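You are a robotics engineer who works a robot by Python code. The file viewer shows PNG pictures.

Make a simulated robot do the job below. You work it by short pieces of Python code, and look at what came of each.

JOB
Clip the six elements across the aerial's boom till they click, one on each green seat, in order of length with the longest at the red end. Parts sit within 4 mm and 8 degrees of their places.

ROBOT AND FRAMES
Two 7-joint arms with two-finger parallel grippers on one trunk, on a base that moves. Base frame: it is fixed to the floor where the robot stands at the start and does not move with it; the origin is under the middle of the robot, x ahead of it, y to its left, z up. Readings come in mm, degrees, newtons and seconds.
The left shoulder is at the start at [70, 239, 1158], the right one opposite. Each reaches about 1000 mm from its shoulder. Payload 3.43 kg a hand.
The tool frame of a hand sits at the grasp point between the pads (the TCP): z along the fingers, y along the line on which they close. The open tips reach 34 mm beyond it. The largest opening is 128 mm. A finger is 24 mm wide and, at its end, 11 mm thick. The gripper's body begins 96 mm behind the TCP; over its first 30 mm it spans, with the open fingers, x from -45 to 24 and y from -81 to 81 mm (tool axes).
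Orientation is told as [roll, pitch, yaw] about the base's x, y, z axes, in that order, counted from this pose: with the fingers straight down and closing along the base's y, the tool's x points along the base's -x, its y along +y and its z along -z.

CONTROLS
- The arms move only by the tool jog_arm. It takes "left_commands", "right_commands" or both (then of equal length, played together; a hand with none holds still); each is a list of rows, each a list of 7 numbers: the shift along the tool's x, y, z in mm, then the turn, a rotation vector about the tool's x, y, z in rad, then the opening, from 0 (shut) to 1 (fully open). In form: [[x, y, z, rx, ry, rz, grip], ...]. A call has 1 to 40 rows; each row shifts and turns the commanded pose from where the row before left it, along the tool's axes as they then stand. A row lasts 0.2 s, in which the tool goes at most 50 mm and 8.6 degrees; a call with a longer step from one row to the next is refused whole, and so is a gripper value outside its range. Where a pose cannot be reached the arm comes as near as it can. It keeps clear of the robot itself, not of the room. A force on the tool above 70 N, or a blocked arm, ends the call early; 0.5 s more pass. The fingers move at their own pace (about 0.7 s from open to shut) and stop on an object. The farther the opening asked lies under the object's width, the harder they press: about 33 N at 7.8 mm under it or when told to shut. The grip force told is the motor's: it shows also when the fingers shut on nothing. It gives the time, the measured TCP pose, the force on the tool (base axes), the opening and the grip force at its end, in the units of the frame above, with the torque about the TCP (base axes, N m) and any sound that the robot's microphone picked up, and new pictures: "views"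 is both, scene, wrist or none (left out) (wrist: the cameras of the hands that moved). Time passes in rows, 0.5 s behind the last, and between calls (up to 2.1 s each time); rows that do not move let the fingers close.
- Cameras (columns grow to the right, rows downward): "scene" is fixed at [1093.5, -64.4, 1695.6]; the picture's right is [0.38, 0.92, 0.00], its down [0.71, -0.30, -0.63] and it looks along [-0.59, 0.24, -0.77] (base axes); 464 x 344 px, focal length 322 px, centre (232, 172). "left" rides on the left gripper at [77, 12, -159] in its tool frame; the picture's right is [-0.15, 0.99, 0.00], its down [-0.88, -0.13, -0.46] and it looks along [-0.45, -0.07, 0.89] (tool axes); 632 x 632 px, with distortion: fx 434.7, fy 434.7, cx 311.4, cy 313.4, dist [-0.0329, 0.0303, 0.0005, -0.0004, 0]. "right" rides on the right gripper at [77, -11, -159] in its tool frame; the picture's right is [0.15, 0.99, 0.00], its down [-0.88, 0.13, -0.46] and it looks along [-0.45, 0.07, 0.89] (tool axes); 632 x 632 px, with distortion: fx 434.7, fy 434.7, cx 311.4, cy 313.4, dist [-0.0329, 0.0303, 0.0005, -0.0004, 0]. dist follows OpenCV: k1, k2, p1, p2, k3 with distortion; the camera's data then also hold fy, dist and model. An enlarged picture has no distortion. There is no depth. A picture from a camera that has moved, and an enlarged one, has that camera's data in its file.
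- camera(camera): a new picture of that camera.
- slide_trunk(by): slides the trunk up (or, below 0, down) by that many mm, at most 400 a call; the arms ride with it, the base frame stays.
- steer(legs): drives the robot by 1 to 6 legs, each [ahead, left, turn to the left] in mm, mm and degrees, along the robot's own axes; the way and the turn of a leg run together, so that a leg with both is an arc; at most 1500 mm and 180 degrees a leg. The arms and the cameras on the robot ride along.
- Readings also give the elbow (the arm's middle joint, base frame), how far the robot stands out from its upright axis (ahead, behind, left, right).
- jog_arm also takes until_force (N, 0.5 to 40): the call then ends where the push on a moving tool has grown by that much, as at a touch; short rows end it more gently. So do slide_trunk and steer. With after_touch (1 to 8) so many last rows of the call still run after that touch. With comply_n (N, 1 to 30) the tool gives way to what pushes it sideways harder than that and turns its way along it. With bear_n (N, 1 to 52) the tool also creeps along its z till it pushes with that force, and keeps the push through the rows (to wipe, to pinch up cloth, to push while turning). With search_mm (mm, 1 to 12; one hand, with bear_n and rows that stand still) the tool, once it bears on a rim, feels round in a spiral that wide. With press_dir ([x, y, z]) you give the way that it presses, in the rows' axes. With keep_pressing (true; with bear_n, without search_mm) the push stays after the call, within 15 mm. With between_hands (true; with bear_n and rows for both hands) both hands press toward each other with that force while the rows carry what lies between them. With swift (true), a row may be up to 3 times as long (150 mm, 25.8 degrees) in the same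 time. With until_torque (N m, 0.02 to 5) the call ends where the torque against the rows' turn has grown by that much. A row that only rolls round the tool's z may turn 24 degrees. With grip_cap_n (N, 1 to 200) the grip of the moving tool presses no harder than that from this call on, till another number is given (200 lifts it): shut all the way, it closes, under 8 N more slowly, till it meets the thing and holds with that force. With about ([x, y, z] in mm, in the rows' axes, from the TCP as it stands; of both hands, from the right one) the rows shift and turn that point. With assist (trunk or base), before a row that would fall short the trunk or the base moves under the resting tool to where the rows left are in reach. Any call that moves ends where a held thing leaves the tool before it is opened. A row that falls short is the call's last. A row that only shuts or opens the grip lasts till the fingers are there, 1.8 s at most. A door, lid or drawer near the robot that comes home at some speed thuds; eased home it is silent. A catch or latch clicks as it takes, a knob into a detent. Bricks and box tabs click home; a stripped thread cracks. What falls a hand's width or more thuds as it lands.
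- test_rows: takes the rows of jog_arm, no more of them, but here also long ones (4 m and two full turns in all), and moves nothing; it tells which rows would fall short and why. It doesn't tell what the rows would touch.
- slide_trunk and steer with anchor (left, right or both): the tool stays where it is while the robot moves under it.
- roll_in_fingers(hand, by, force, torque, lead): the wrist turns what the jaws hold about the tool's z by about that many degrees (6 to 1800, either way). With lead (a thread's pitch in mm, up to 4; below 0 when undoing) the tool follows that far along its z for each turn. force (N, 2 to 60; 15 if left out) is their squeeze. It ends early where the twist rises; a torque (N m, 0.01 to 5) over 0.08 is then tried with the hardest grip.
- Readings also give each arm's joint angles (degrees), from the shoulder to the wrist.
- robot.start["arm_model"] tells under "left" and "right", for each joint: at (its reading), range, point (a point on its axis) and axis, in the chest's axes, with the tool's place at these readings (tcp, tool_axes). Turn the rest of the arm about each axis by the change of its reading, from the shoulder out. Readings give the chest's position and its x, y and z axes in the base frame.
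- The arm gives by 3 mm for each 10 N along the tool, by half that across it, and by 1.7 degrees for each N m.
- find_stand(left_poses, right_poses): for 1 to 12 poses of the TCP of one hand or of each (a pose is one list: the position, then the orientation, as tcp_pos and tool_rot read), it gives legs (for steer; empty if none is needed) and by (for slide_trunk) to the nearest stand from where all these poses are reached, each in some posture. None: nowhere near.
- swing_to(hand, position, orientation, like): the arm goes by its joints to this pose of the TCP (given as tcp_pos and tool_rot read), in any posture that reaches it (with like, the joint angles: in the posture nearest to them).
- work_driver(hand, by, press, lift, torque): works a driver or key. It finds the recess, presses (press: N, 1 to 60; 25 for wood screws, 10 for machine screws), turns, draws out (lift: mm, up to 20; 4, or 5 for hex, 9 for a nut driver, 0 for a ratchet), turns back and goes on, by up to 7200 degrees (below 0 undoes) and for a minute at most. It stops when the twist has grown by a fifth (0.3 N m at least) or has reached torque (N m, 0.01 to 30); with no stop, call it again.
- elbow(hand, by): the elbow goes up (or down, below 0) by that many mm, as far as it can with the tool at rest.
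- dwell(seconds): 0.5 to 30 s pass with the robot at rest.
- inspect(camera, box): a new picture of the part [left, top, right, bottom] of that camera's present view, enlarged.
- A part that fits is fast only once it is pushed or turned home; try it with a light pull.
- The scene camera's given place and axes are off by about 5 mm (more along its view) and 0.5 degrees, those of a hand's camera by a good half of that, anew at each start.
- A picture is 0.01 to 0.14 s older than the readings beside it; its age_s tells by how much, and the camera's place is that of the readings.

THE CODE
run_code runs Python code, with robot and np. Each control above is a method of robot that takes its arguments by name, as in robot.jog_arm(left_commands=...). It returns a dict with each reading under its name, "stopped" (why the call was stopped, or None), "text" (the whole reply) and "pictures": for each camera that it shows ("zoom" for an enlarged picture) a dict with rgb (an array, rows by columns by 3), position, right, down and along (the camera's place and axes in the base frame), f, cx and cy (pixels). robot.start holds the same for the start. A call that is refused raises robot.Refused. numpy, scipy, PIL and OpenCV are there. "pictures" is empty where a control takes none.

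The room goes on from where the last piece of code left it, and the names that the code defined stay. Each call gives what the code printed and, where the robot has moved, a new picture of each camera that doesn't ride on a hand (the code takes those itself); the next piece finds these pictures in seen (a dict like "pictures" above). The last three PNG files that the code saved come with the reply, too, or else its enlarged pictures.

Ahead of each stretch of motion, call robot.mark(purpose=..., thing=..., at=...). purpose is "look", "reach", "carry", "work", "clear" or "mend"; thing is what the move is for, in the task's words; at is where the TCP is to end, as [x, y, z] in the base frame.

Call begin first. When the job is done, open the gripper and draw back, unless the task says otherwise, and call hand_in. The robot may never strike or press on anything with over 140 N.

Request:
begin()

```text
The code runs in /workdir/runs/start0.
clock: 0.0
left_tcp_pos: [406.7, 445.2, 1109.9]
left_tool_rot: [0.0, -0.1, 0.1]
left_force: [-0.5, 0.0, 0.8]
left_wrist_torque: [0.01, -0.02, -0.01]
left_opening: 128.3
left_finger_force: 0.0
left_joint angles: [-4.1, 116.4, 17.5, 122.2, 118.8, -86.1, 36.3]
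left_elbow: [117.0, 622.9, 1357.6]
right_tcp_pos: [361.7, 23.1, 1142.1]
right_tool_rot: [0.0, 0.2, 0.1]
right_force: [-0.2, 0.6, 0.1]
right_wrist_torque: [-0.01, -0.03, -0.01]
right_opening: 128.2
right_finger_force: 0.1
right_joint angles: [131.0, 14.0, -93.5, 119.8, -51.6, 77.3, -79.9]
right_elbow: [389.4, -312.5, 1437.2]
trunk travel left (down, up): [-638.0, 302.0]
robot x, y, heading: [-1.2, 1.5, 0.3]
stands out: [474.0, 299.0, 709.0, 376.0]
chest position: [3.6, 1.8, 1157.6]
chest axes: [[1.0, 0.0, -0.0028], [0.0, 1.0, -0.0017], [0.0028, 0.0017, 1.0]]
at 0 s; pictures: scene
```

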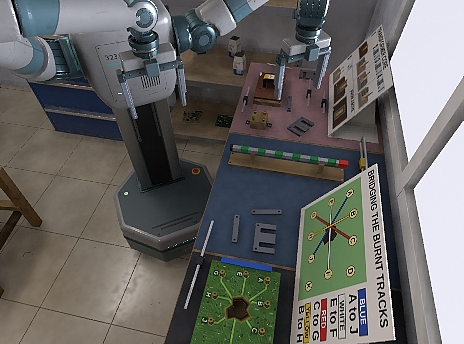

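```python
from PIL import Image
print(robot.start.keys())
print(robot.start['arm_model'])
def save(p,name): Image.fromarray(p['rgb']).save(name)
r=robot.inspect(camera='scene',box=[200,90,400,240]); save(r['pictures']['zoom'],'a.png')
L0=robot.camera(camera='left')['pictures']['left']; save(L0,'l.png')
R0=robot.camera(camera='right')['pictures']['right']; save(R0,'r.png')
for p in (r['pictures']['zoom'],L0,R0): print({k:v for k,v in p.items() if k!='rgb'},p['rgb'].shape)
```

```text
dict_keys(['stopped', 'text', 'clock', 'left_tcp_pos', 'left_tool_rot', 'left_force', 'left_wrist_torque', 'left_opening', 'left_finger_force', 'left_joint angles', 'left_elbow', 'right_tcp_pos', 'right_tool_rot', 'right_force', 'right_wrist_torque', 'right_opening', 'right_finger_force', 'right_joint angles', 'right_elbow', 'trunk travel left (down, up)', 'robot x, y, heading', 'stands out', 'chest position', 'chest axes', 'pictures', 'arm_model'])
{'left': {'at': [-4.06, 116.41, 17.46, 122.2, 118.79, -86.11, 36.34], 'range': [[-66.0, 170.0], [-23.0, 147.0], [-147.0, 147.0], [2.0, 144.0], [-164.0, 164.0], [-115.0, 115.0], [-172.0, 172.0]], 'point': [[66.8, 161.3, 0.8], [66.8, 237.4, 1.0], [70.7, 352.4, 58.2], [111.4, 616.4, 198.3], [215.8, 575.3, 207.1], [400.0, 440.2, 192.1], [400.2, 440.4, 137.1]], 'axis': [[0.0, -1.0, -0.0017], [0.9977, 0.0001, -0.068], [-0.0302, -0.8949, -0.4453], [0.2412, 0.4258, -0.8721], [-0.8047, 0.59, 0.0655], [-0.5915, -0.8063, -0.005], [-0.0049, -0.0026, 1.0]], 'slides': [False, False, False, False, False, False, False], 'tcp': [401.1, 440.8, -43.9], 'tool_axes': [[-1.0, -0.0012, -0.0049], [-0.0012, 1.0, 0.0026], [0.0049, 0.0026, -1.0]]}, 'right': {'at': [131.0, 13.96, -93.5, 119.77, -51.55, 77.31, -79.86], 'range': [[-66.0, 170.0], [-23.0, 147.0], [-147.0, 147.0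], [2.0, 144.0], [-164.0, 164.0], [-115.0, 115.0], [-172.0, 172.0]], 'point': [[66.8, -165.3, 0.3], [66.8, -241.4, 0.1], [160.7, -272.6, 82.2], [387.0, -313.6, 277.3], [392.9, -201.3, 273.8], [353.9, 18.7, 223.9], [354.1, 18.8, 168.9]], 'axis': [[0.0, -1.0, -0.0017], [0.6582, 0.0013, -0.7529], [0.7307, -0.2423, 0.6383], [-0.6459, 0.0579, 0.7613], [-0.1707, 0.9609, -0.2179], [-0.9844, -0.176, -0.005], [0.0046, 0.0026, -1.0]], 'slides': [False, False, False, False, False, False, False], 'tcp': [354.9, 19.3, -12.1], 'tool_axes': [[-1.0, 0.0001, -0.0046], [0.0001, 1.0, 0.0026], [0.0046, 0.0026, -1.0]]}}
{'position': array([1093.5,  -64.4, 1695.6]), 'right': array([0.3848, 0.923 , 0.    ]), 'down': array([ 0.7137, -0.2976, -0.6341]), 'along': array([-0.5852,  0.244 , -0.7733]), 'f': 737.8, 'cx': 76.1, 'cy': 188.1, 'age_s': 0.107} (344, 464, 3)
{'position': array([ 330. ,  455.8, 1268. ]), 'right': array([1.459e-01, 9.893e-01, 6.000e-04]), 'down': array([ 0.8813, -0.1303,  0.4542]), 'along': array([ 0.4495, -0.0657, -0.8909]), 'f': 434.7, 'cx': 311.4, 'cy': 313.4, 'fy': 434.7, 'dist': array([-0.0329,  0.0303,  0.0005, -0.0004,  0.    ]), 'model': 'radial', 'age_s': 0.031} (632, 632, 3)
{'position': array([ 285.7,   10.9, 1301.9]), 'right': array([-1.467e-01,  9.891e-01,  3.000e-04]), 'down': array([0.8808, 0.1305, 0.4553]), 'along': array([ 0.4503,  0.067 , -0.8904]), 'f': 434.7, 'cx': 311.4, 'cy': 313.4, 'fy': 434.7, 'dist': array([-0.0329,  0.0303,  0.0005, -0.0004,  0.    ]), 'model': 'radial', 'age_s': 0.035} (632, 632, 3)
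at 0 s; pictures: a.png, l.png, r.png
```

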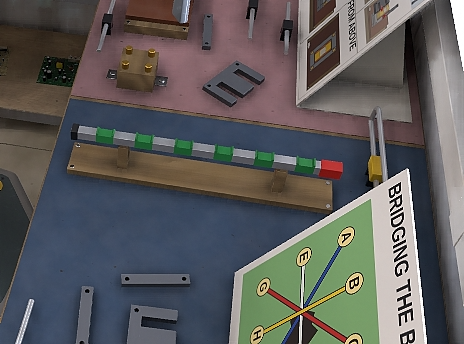

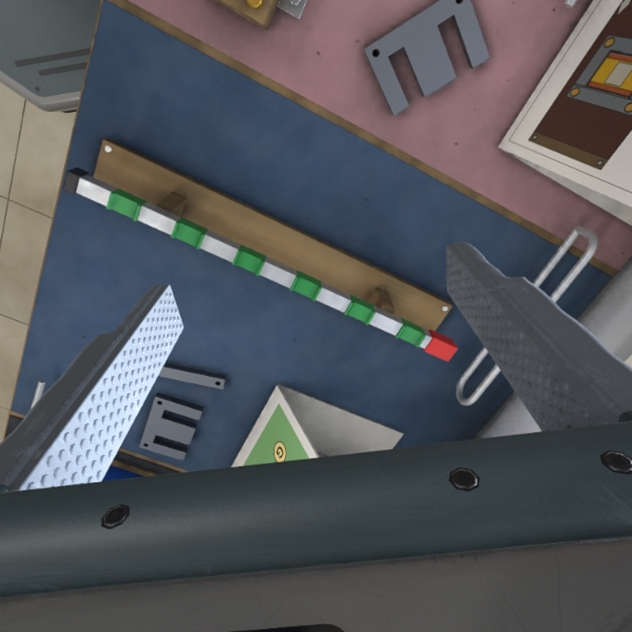

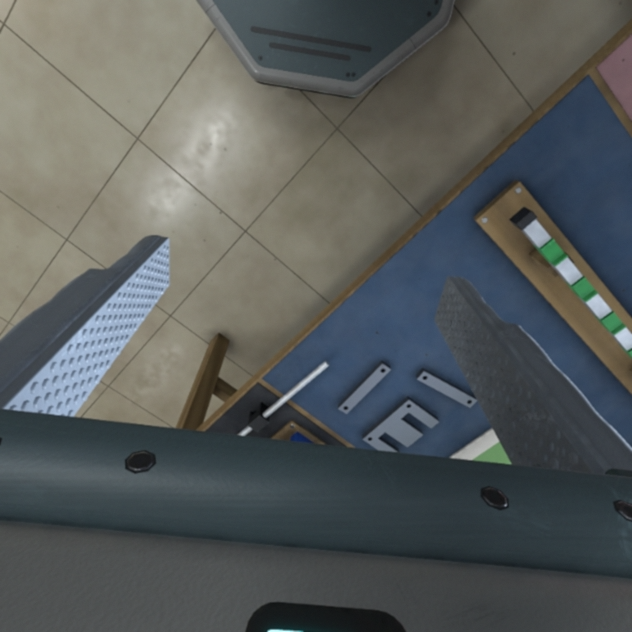

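```python
def zoom(cam,box,name=None,scale=2):
    p=robot.inspect(camera=cam,box=box)['pictures']['zoom']
    if name:
        im=Image.fromarray(p['rgb']); im=im.resize((int(im.width*scale),int(im.height*scale)),Image.LANCZOS); im.save(name)
    return p
Z1=zoom('scene',[230,50,350,140],'a.png')
Z2=zoom('scene',[160,200,300,320],'b.png')
Z3=zoom('scene',[320,120,400,180],'c.png')
```

```text
at 0 s; pictures: a.png, b.png, c.png
```

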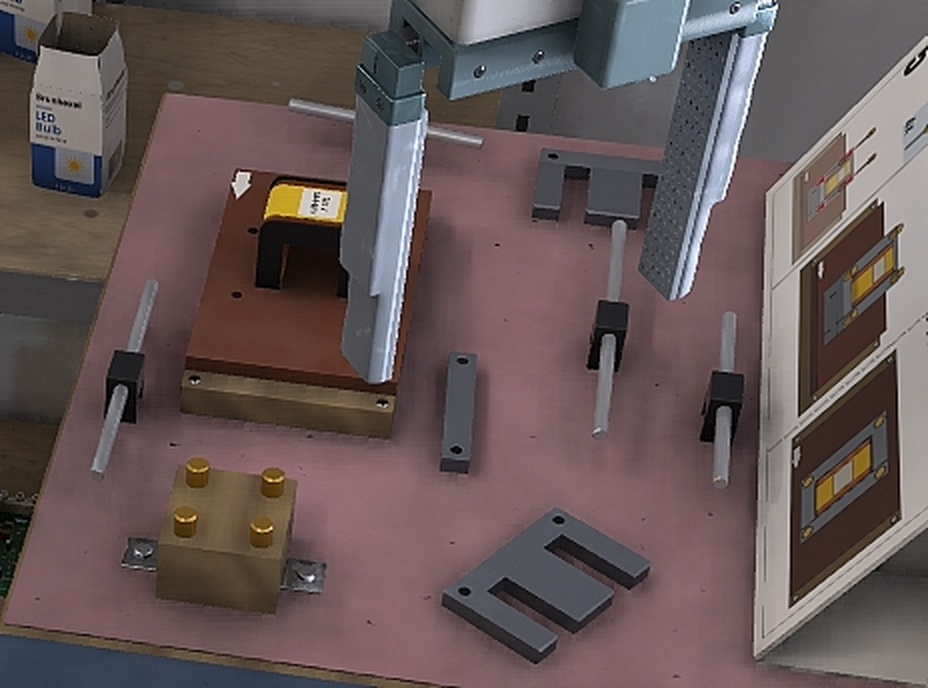

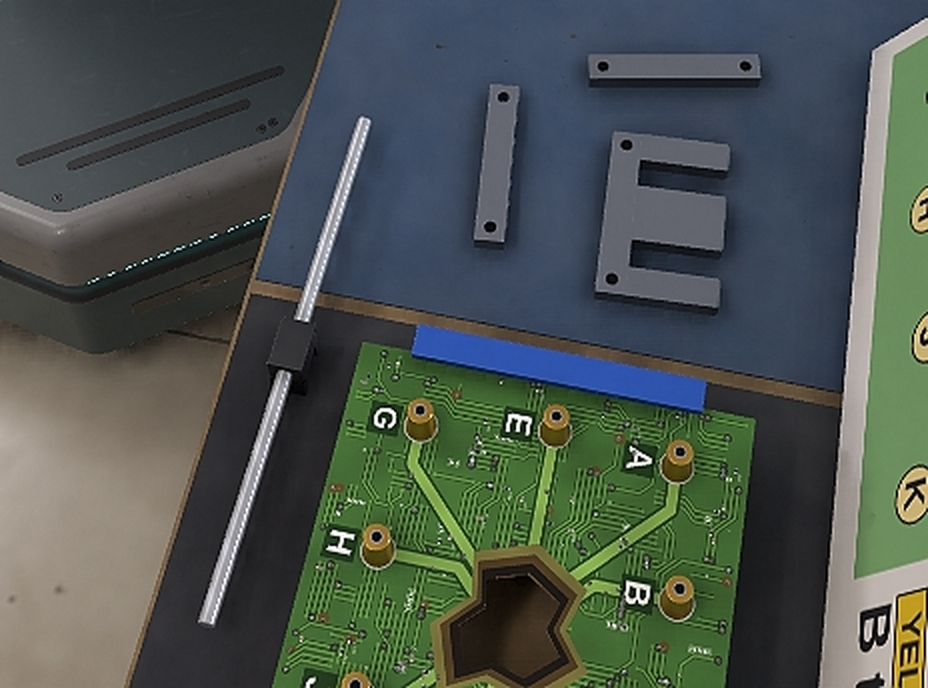

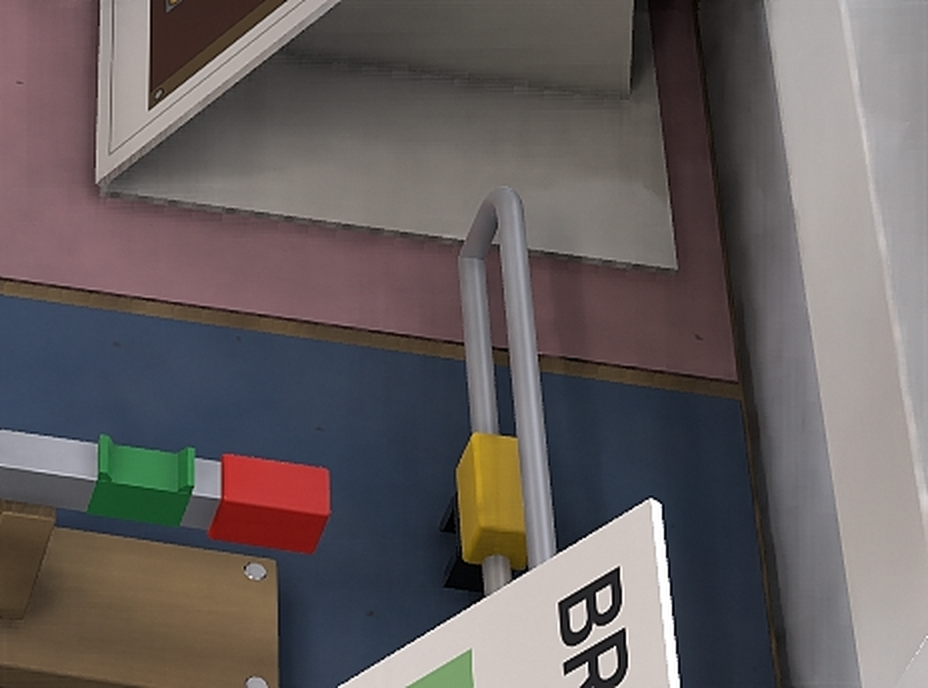

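```python
def mosaic(ps,name,cols=2,scale=1.5):
    ims=[Image.fromarray(p['rgb']) for p in ps]
    ims=[i.resize((int(i.width*scale),int(i.height*scale)),Image.LANCZOS) for i in ims]
    w=max(i.width for i in ims);h=max(i.height for i in ims)
    rows=(len(ims)+cols-1)//cols
    M=Image.new('RGB',(w*cols,h*rows))
    for k,i in enumerate(ims): M.paste(i,((k%cols)*w,(k//cols)*h))
    M.save(name)
ZA=zoom('scene',[220,82,272,120],'a.png')
ZB=zoom('scene',[290,76,344,116],'b.png')
ZC=zoom('scene',[180,242,226,276],'c.png')
for p in (ZA,ZB,ZC): print({k:v for k,v in p.items() if k!='rgb'},p['rgb'].shape)
```

```text
{'position': array([1093.5,  -64.4, 1695.6]), 'right': array([0.3848, 0.923 , 0.    ]), 'down': array([ 0.7137, -0.2976, -0.6341]), 'along': array([-0.5852,  0.244 , -0.7733]), 'f': 2870.6, 'cx': 107.1, 'cy': 805.5, 'age_s': 0.107} (344, 464, 3)
{'position': array([1093.5,  -64.4, 1695.6]), 'right': array([0.3848, 0.923 , 0.    ]), 'down': array([ 0.7137, -0.2976, -0.6341]), 'along': array([-0.5852,  0.244 , -0.7733]), 'f': 2764.3, 'cx': -498.4, 'cy': 825.0, 'age_s': 0.107} (344, 464, 3)
{'position': array([1093.5,  -64.4, 1695.6]), 'right': array([0.3848, 0.923 , 0.    ]), 'down': array([ 0.7137, -0.2976, -0.6341]), 'along': array([-0.5852,  0.244 , -0.7733]), 'f': 3245.1, 'cx': 524.5, 'cy': -705.6, 'age_s': 0.107} (344, 464, 3)
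at 0 s; pictures: a.png, b.png, c.png
```

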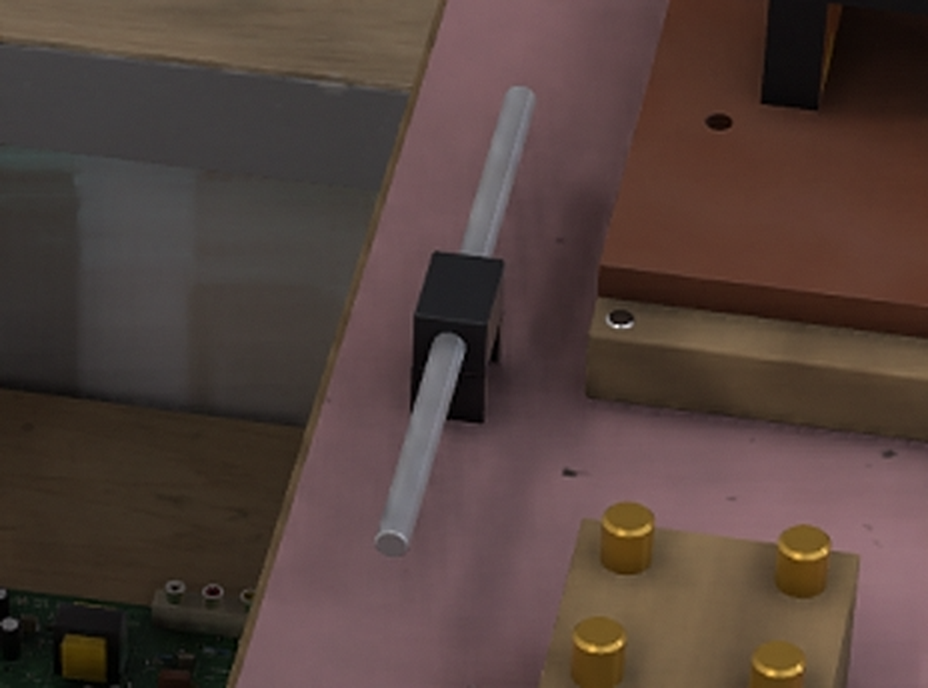

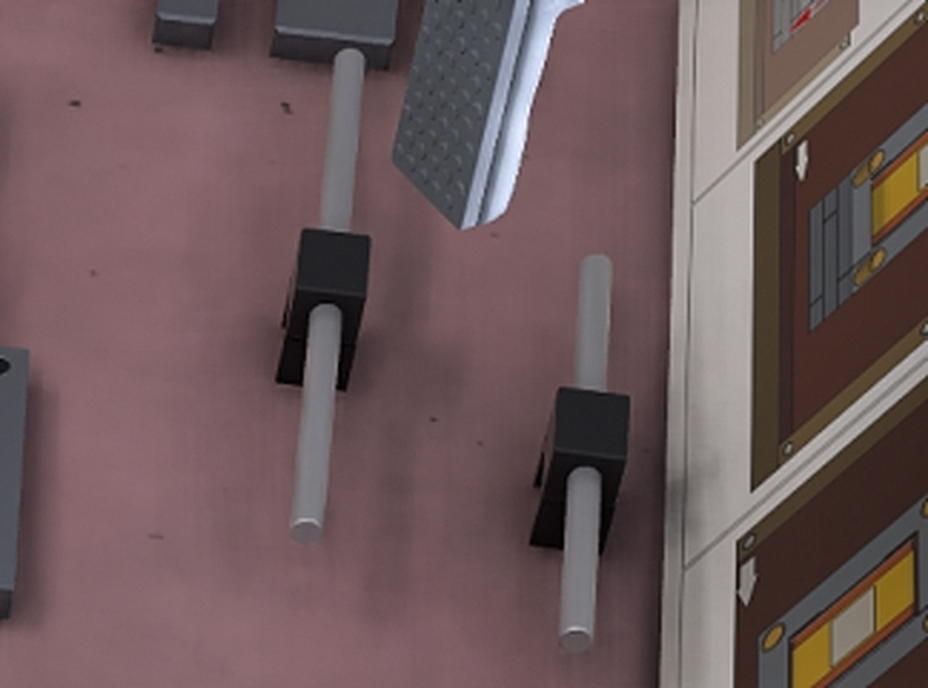

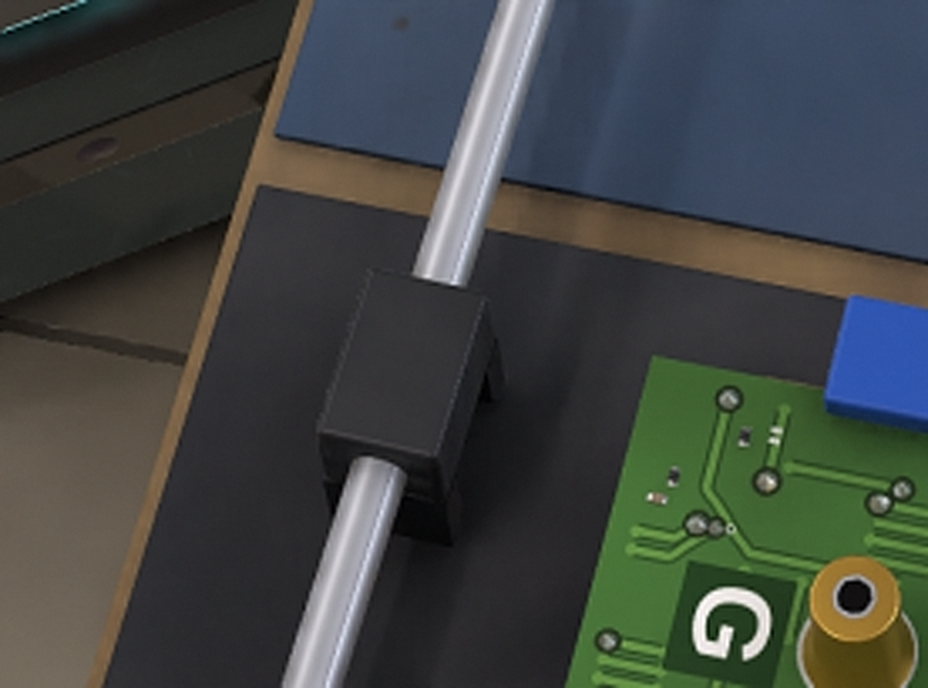

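```python
ZL1=zoom('left',[50,120,270,340],'a.png',1.5)
ZL2=zoom('left',[380,200,620,440],'b.png',1.5)
ZR1=zoom('right',[210,340,340,470],'c.png',1.5)
for p in (ZL1,ZL2,ZR1): print({k:v for k,v in p.items() if k!='rgb'},p['rgb'].shape)
```

```text
{'position': array([ 330. ,  455.8, 1268. ]), 'right': array([1.459e-01, 9.893e-01, 6.000e-04]), 'down': array([ 0.8813, -0.1303,  0.4542]), 'along': array([ 0.4495, -0.0657, -0.8909]), 'f': 1236.1, 'cx': 749.7, 'cy': 555.5, 'age_s': 0.031} (632, 632, 3)
{'position': array([ 330. ,  455.8, 1268. ]), 'right': array([1.459e-01, 9.893e-01, 6.000e-04]), 'down': array([ 0.8813, -0.1303,  0.4542]), 'along': array([ 0.4495, -0.0657, -0.8909]), 'f': 1130.1, 'cx': -178.7, 'cy': 299.0, 'age_s': 0.031} (632, 632, 3)
{'position': array([ 285.7,   10.9, 1301.9]), 'right': array([-1.467e-01,  9.891e-01,  3.000e-04]), 'down': array([0.8808, 0.1305, 0.4553]), 'along': array([ 0.4503,  0.067 , -0.8904]), 'f': 2102.1, 'cx': 492.7, 'cy': -128.7, 'age_s': 0.035} (632, 632, 3)
at 0 s; pictures: a.png, b.png, c.png
```

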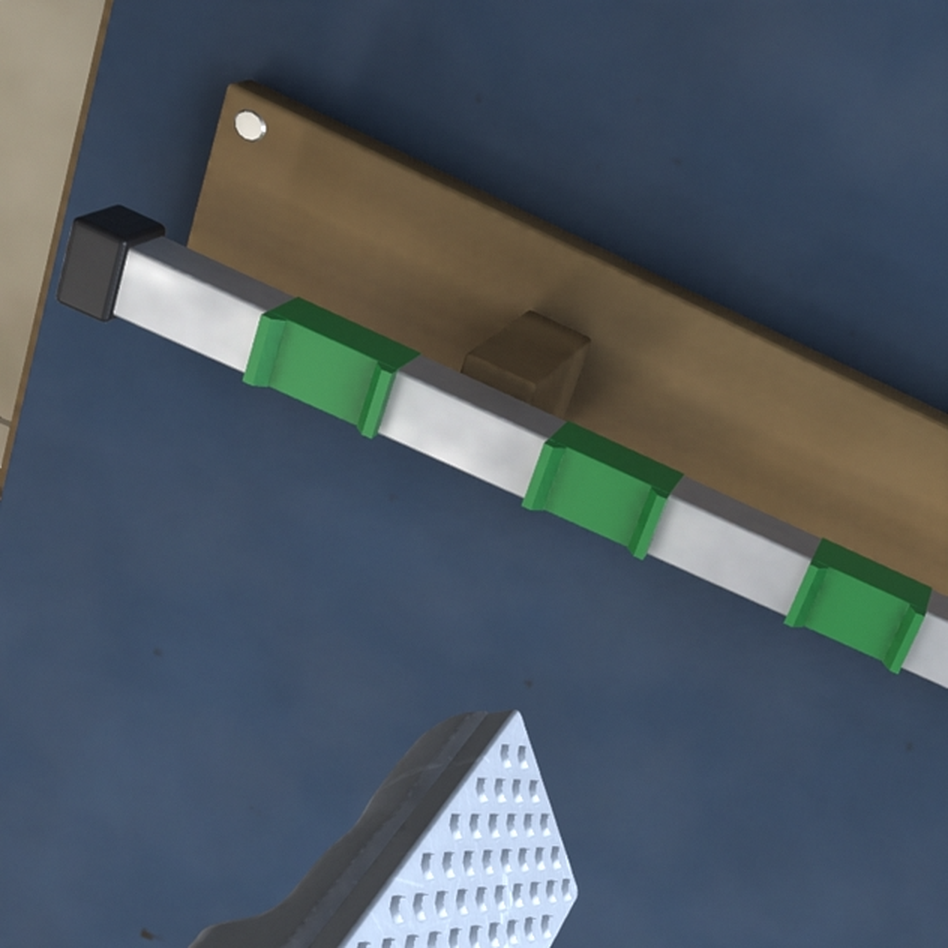

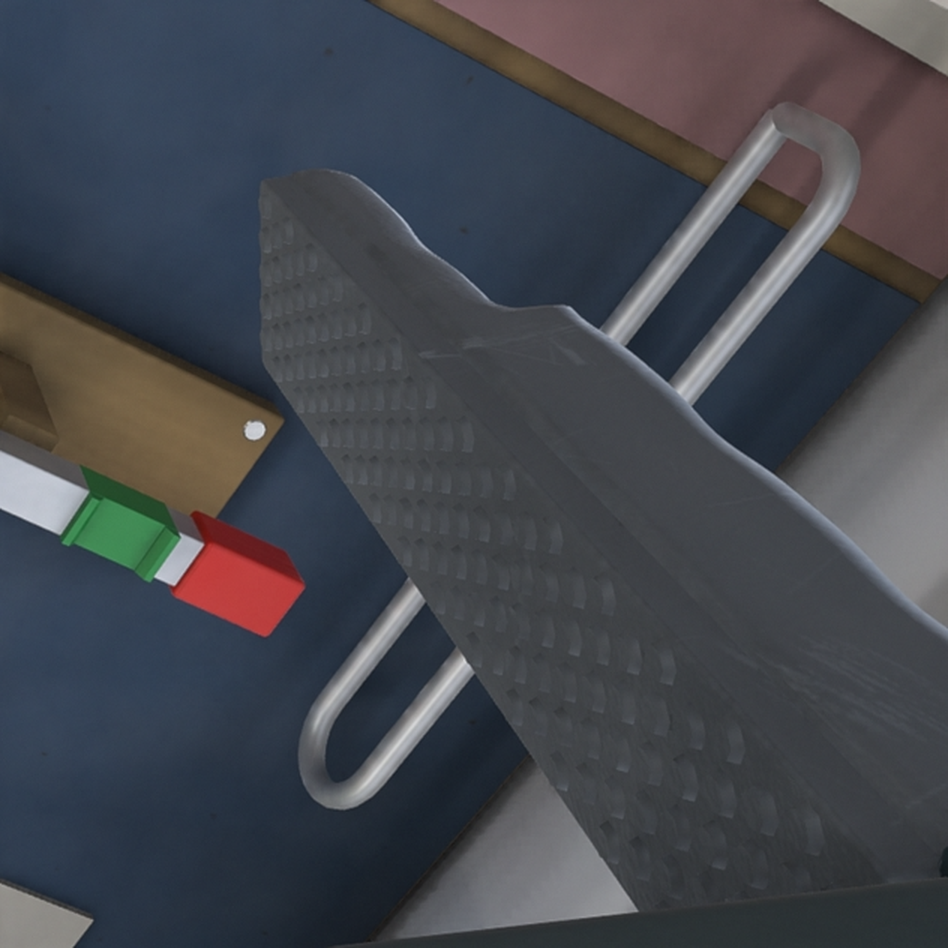

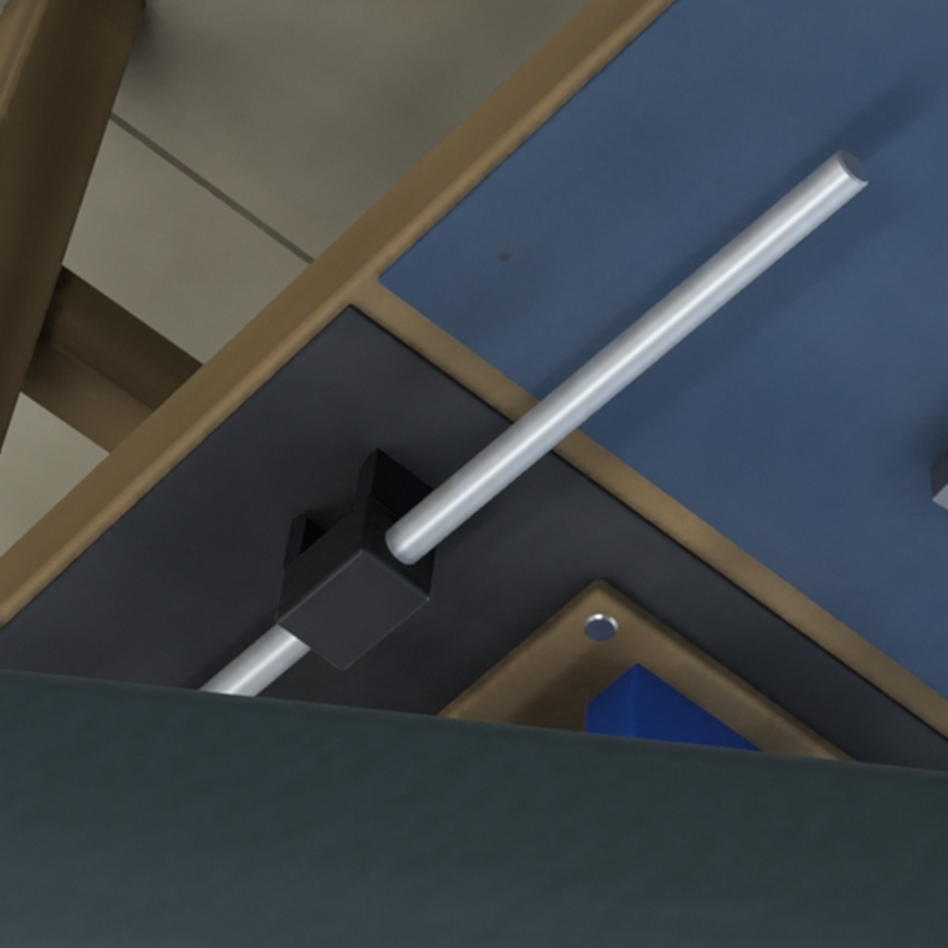

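```python
import cv2
from scipy.spatial.transform import Rotation as Rot
def ray(p,u,v):
    if 'dist' in p:
        K=np.array([[p['f'],0,p['cx']],[0,p.get('fy',p['f']),p['cy']],[0,0,1]])
        x,y=cv2.undistortPoints(np.array([[[u,v]]],float),K,np.array(p['dist'],float))[0,0]
    else: x,y=(u-p['cx'])/p['f'],(v-p['cy'])/p['f']
    d=x*np.array(p['right'])+y*np.array(p['down'])+np.array(p['along'])
    return np.array(p['position'],float),d/np.linalg.norm(d)
def onz(p,u,v,z):
    o,d=ray(p,u,v); return o+d*(z-o[2])/d[2]
def tri(*obs):
    A=np.zeros((3,3));b=np.zeros(3);rs=[ray(*o) for o in obs]
    for o,d in rs:
        M=np.eye(3)-np.outer(d,d);A+=M;b+=M@o
    X=np.linalg.solve(A,b)
    return X.round(1),[round(float(np.linalg.norm(np.cross(X-o,d))),1) for o,d in rs]
def proj(p,X):
    X=np.atleast_2d(X)-np.array(p['position'])
    c=np.stack([X@p['right'],X@p['down'],X@p['along']],1)
    x,y=c[:,0]/c[:,2],c[:,1]/c[:,2]
    if 'dist' in p:
        k1,k2,p1,p2,k3=p['dist'];r2=x*x+y*y;s=1+k1*r2+k2*r2*r2
        x,y=x*s+2*p1*x*y+p2*(r2+2*x*x),y*s+p1*(r2+2*y*y)+2*p2*x*y
    return np.stack([x*p['f']+p['cx'],y*p['f']+p['cy']],1)
np.set_printoptions(suppress=True,precision=2,linewidth=150)
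ZD=zoom('scene',[224,134,284,178],'a.png')
ZE=zoom('scene',[300,146,360,190],'b.png')
ZR2=zoom('right',[465,170,625,330],'c.png',1.5)
```

```text
at 0 s; pictures: a.png, b.png, c.png
```

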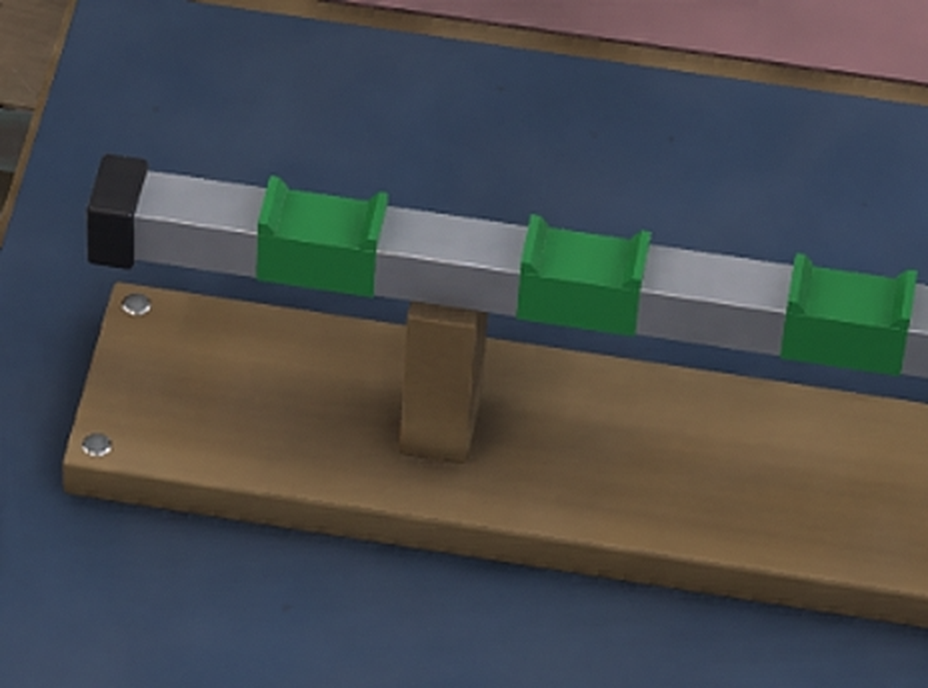

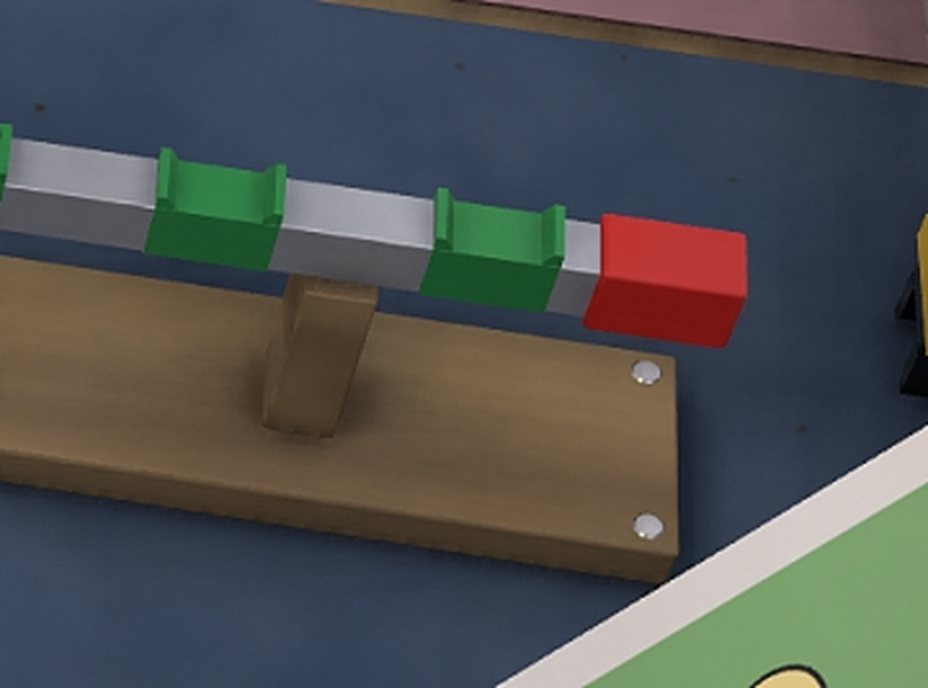

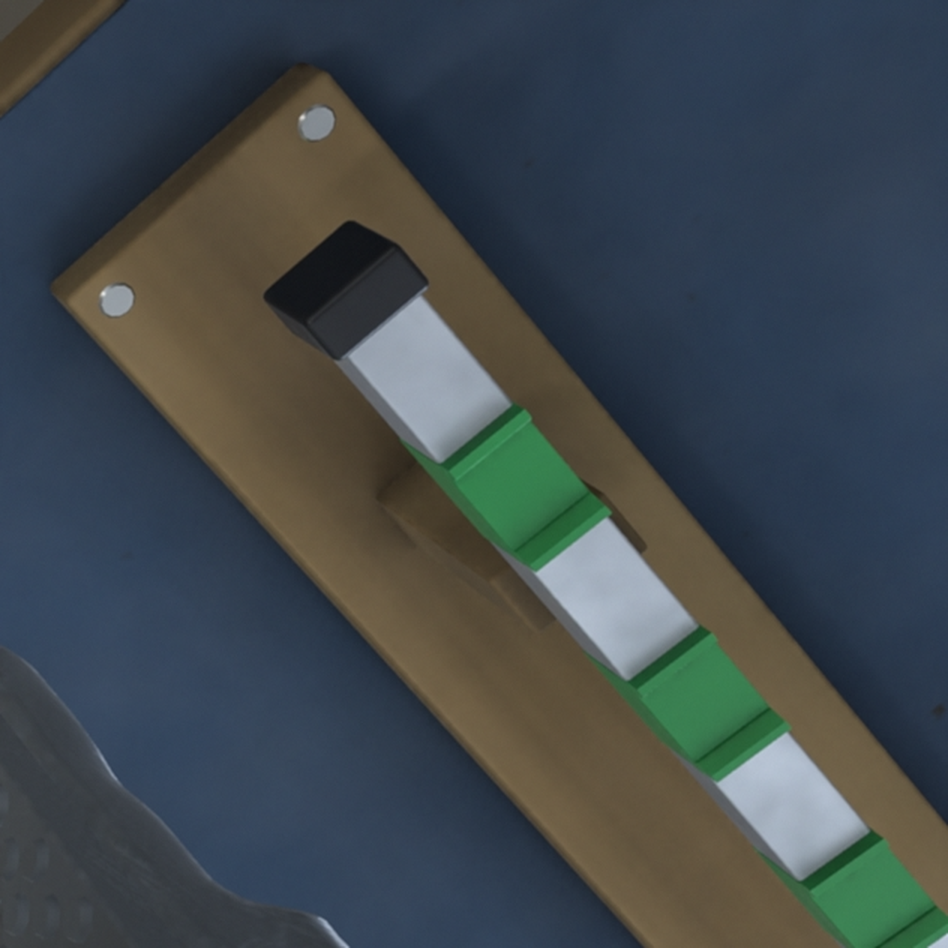

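```python
def S(p,u,v): return (p,(u+.5)/2-.5,(v+.5)/2-.5)
def H(p,u,v): return (p,(u+.5)/1.5-.5,(v+.5)/1.5-.5)
print('screw1',tri(S(ZD,136,304),H(ZL1,250,125),H(ZR2,316,122)), tri(H(ZL1,250,125),H(ZR2,316,122)))
print('screw2',tri(S(ZD,96,443),H(ZR2,117,299)))
print('screw3',tri(S(ZE,646,371),H(ZL2,254,430)))
print('ridge1 far',tri(S(ZD,274,177),H(ZL1,267,316),H(ZR2,520,409)),tri(H(ZL1,267,316),H(ZR2,520,409)))
print('ridge1 near',tri(S(ZD,262,220),H(ZL1,248,382),H(ZR2,445,466)),tri(H(ZL1,248,382),H(ZR2,445,466)))
print('ridge2 far',tri(S(ZD,384,194),H(ZL1,390,373),H(ZR2,608,511)),tri(H(ZL1,390,373),H(ZR2,608,511)))
print('ridge2 near',tri(S(ZD,373,237),H(ZL1,367,435),H(ZR2,535,566)),tri(H(ZL1,367,435),H(ZR2,535,566)))
print('red far',tri(S(ZE,744,234),H(ZL2,304,585)))
print('red near',tri(S(ZE,745,296),H(ZL2,268,637)))
print('mat corner',tri(S(ZC,258,185),H(ZR1,351,304)))
print('mat corner',tri(S(ZC,275,135),H(ZR1,379,279)))
print('clip top', tri(S(ZC,371,268),H(ZR1,362,549)),tri(S(ZC,488,297),H(ZR1,431,598)),tri(S(ZC,439,459),H(ZR1,343,669)),tri(S(ZC,319,432),H(ZR1,277,621)))
print('rod end',tri(S(Z2,364,120),H(ZR1,851,167)))
```

```text
screw1 (array([347.3, 250.5, 816.3]), [0.7, 1.4, 0.9]) (array([347.6, 250.9, 815.7]), [1.1, 1.1])
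screw2 (array([384.2, 224.3, 816.7]), [0.2, 0.2])
screw3 (array([571.4, 574.8, 820.9]), [0.9, 0.9])
ridge1 far (array([380. , 270.5, 882.3]), [1.0, 1.7, 1.0]) (array([380.5, 270.8, 880.9]), [1.2, 1.2])
ridge1 near (array([391.8, 262.1, 882.7]), [1.1, 2.1, 1.5]) (array([392.6, 262.1, 880.8]), [1.6, 1.6])
ridge2 far (array([394.8, 291.8, 883.1]), [1.3, 1.7, 0.8]) (array([395.3, 292.5, 882.2]), [1.1, 1.1])
ridge2 near (array([406.4, 283.3, 883.6]), [0.9, 1.7, 1.0]) (array([406.9, 283.7, 882.7]), [1.2, 1.2])
red far (array([585.1, 570.5, 884.7]), [0.9, 0.9])
red near (array([600. , 560.7, 884.6]), [1.3, 1.3])
mat corner (array([655.2,  -9.2, 803.8]), [0.7, 0.7])
mat corner (array([648.5,  -4.4, 803.8]), [0.8, 0.8])
clip top (array([688.5,  -0.5, 834.6]), [0.9, 0.9]) (array([698.8,  13.5, 834.2]), [0.8, 0.8]) (array([718.9,  -1.2, 834.4]), [1.1, 1.1]) (array([708.7, -15. , 834.4]), [0.9, 0.9])
rod end (array([594.4,  77.6, 827.7]), [0.5, 0.5])
at 0 s; pictures: none, as the robot has not moved
```

```python
zr=828
def ln(a,b):
    a=onz(*a,zr);b=onz(*b,zr);d=b-a
    print('mid',(a+b)/2,'len',np.linalg.norm(d).round(1),'ang',np.degrees(np.arctan2(d[1],d[0])).round(1))
print('A');ln(S(ZA,520,97),S(ZA,392,543))
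print('B');ln(S(ZB,349,60),S(ZB,306,530))
print('C');ln(S(ZB,596,265),S(ZB,575,640))
print('D');ln(S(Z1,290,104),S(Z1,482,143))
print('E');ln(S(Z2,364,122),S(Z2,206,623))
ZF=zoom('scene',[258,50,302,82],'a.png')
ZG=zoom('scene',[290,20,440,130],'b.png')
ZH=zoom('scene',[270,130,464,344],'c.png')
```

```text
A
mid [ 87.02 418.65 828.  ] len 173.3 ang -34.4
B
mid [151.83 693.5  828.  ] len 197.8 ang -34.4
C
mid [232.21 718.24 828.  ] len 149.1 ang -34.9
D
mid [-79.56 671.22 828.  ] len 123.7 ang 46.9
E
mid [703.73  -0.63 828.  ] len 266.9 ang -35.9
at 0 s; pictures: a.png, b.png, c.png
```

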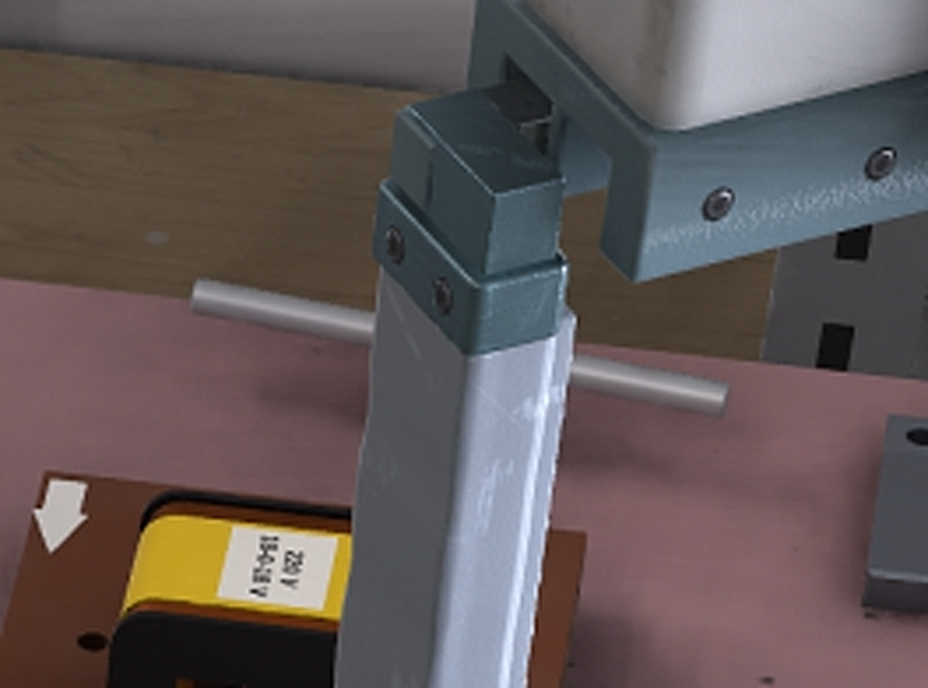

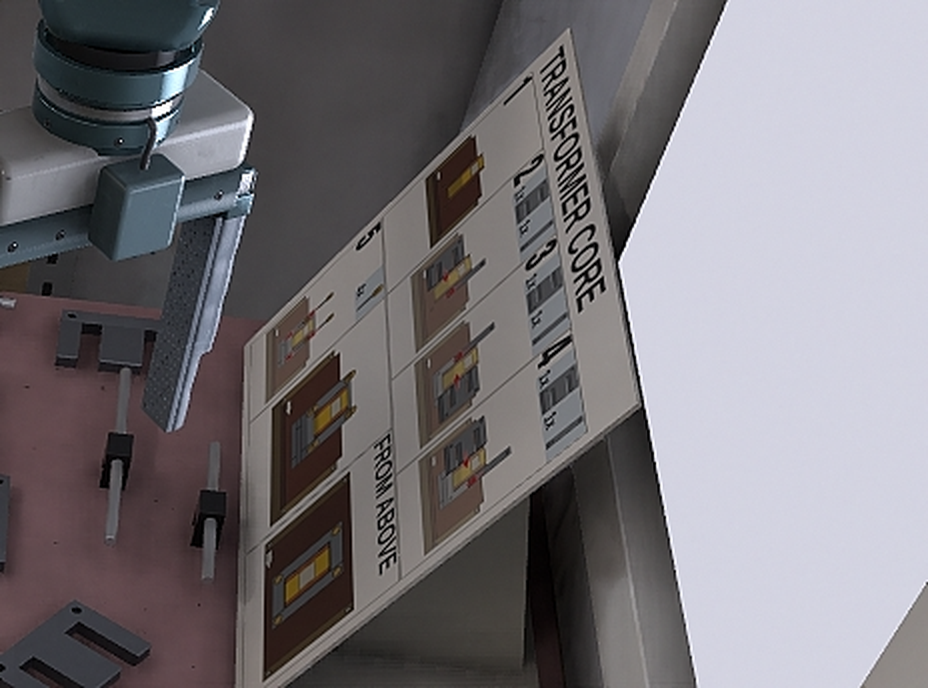

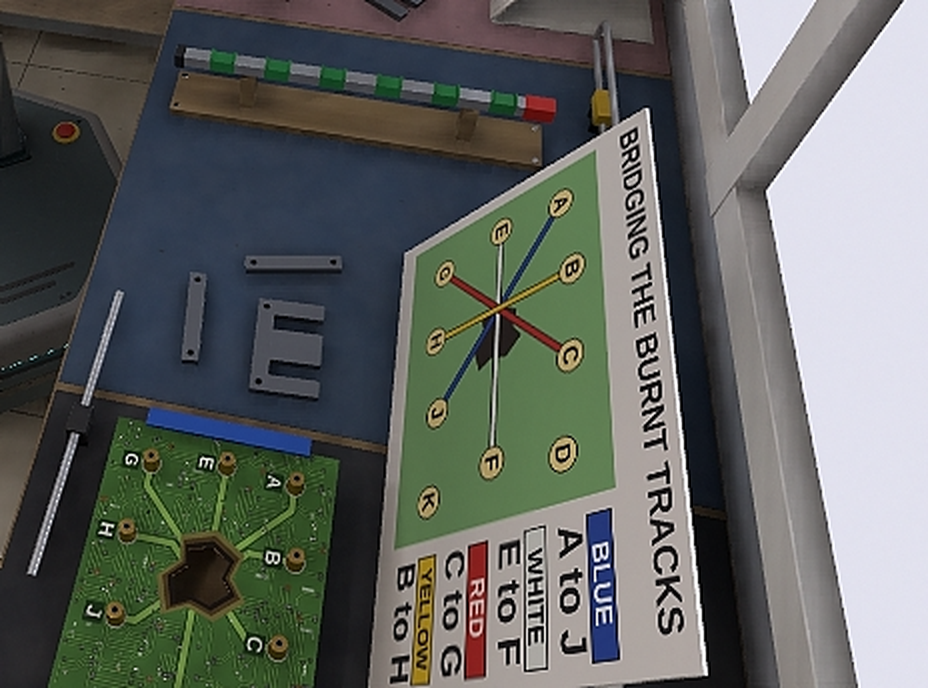

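```python
th=np.radians(55.35)
U=np.array([np.cos(th),np.sin(th),0]);W=np.array([np.sin(th),-np.cos(th),0]);Zv=np.array([0,0,1.])
def uw(X): X=np.array(X,float);return np.array([X@U,X@W,X[2]]).round(1)
def plane(a,b):
    o,d1=ray(*a);o,d2=ray(*b);n=np.cross(d1,d2);n/=np.linalg.norm(n);return n,n@o
def line2(p1,p2,w):
    d=np.cross(p1[0],p2[0]);d/=np.linalg.norm(d)
    X=np.linalg.solve(np.array([p1[0],p2[0],W]),[p1[1],p2[1],w]);return uw(X),uw(d*100)
print('corner',[uw(tri(S(Z3,470,260),H(ZL2,780,125))[0])],tri(S(Z3,470,260),H(ZL2,780,125)))
print('lower',line2(plane(S(Z3,471,270),S(Z3,484,430)),plane(H(ZL2,770,135),H(ZL2,335,700)),140))
print('upper',line2(plane(S(Z3,511,230),S(Z3,541,550)),plane(H(ZL2,825,215),H(ZL2,375,775)),140))
for z in (828,840,855):
    a=onz(*H(ZL2,822,115),z);b=onz(*H(ZL2,312,792),z);print(z,uw(a),uw(b),np.linalg.norm(a-b))
for n,X in dict(A=[87,418.6,828],B=[151.8,693.5,828],C=[232.2,718.2,828],D=[-79.6,671.2,828],E=[703.7,-.6,828],seat1=[393.3,277,883],red=[592,565,884],robot=[0,0,0],Lsh=[70,239,1158],Rsh=[70,-239,1158],Ltcp=[406.7,445.2,1110],Rtcp=[361.7,23.1,1142]).items(): print(n,uw(X))
print('sign1 foot',uw(onz(*S(Z3,100,190),803)),uw(onz(*S(ZG,245,345),803)), 'rear',uw(onz(*S(Z3,677,268),803)))
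print('sign2 foot',uw(onz(*S(ZH,405,255),803)),uw(onz(L0,279,386,803)),uw(onz(L0,402,434,803)))
print('bench rear',uw(onz(*S(Z3,745,400),803)),uw(onz(*S(Z3,700,20),803)),'front',uw(onz(*S(ZC,228,200),803)),uw(onz(*S(ZA,440,0),803)))
print('bench left end',uw(onz(*S(Z1,165,93),803)),uw(onz(*S(Z1,790,160),803)))
def onw(p,u,v,w):
    o,d=ray(p,u,v);return o+d*(w-o@W)/(d@W)
w1=uw(onz(*S(Z3,100,190),803))[1];print('sign1 top',uw(onw(*S(ZG,640,408),w1)))
w2=uw(onz(*S(ZH,405,255),803))[1];print('sign2 top',uw(onw(*S(ZH,645,108),w2)))
print('transformer base',[uw(onz(*S(Z1,*q),803)) for q in [(181,412),(391,437)]])
ZI=zoom('scene',[342,132,386,176],'a.png')
ZJ=zoom('scene',[90,130,260,270],'b.png')
ZK=zoom('scene',[0,0,300,220],'c.png')
```

```text
corner [array([863.9,   4.2, 833.3])] (array([494.7, 708.3, 833.3]), [1.2, 1.2])
lower (array([863. , 140. , 839.1]), array([  1.7, 100. ,  -0.1]))
upper (array([863.5, 140. , 875.1]), array([  2.1, 100. ,  -0.6]))
828 [877.1  -3.2 828. ] [886.5 242.4 828. ] 245.78326312144705
840 [868.5  -2.8 840. ] [877.7 236.1 840. ] 239.08008321813486
855 [857.8  -2.3 855. ] [866.6 228.3 855. ] 230.70110833899454
A [ 393.8 -166.4  828. ]
B [ 656.8 -269.4  828. ]
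C [ 722.8 -217.3  828. ]
D [ 506.9 -447.1  828. ]
E [399.6 579.2 828. ]
seat1 [451.5 166.1 883. ]
red [801.4 165.8 884. ]
robot [0. 0. 0.]
Lsh [ 236.4  -78.3 1158. ]
Rsh [-156.8  193.5 1158. ]
Ltcp [ 597.5   81.4 1110. ]
Rtcp [ 224.7  284.4 1142. ]
sign1 foot [749.9 -35.6 803. ] [ 746.5 -460.6  803. ] rear [941.3 -38.1 803. ]
sign2 foot [670.8 327.3 803. ] [677.  339.6 803. ] [866. 339. 803.]
bench rear [958.6  19.8 803. ] [ 958.6 -168.7  803. ] front [361.7 546.7 803. ] [ 360.6 -324.2  803. ]
bench left end [ 360.7 -492.   803. ] [ 760.4 -499.3  803. ]
sign1 top [ 898.6  -35.6 1065.2]
sign2 top [ 818.6  327.3 1067.5]
transformer base [array([ 425.5, -173. ,  803. ]), array([ 544.7, -175.9,  803. ])]
at 0 s; pictures: a.png, b.png, c.png
```

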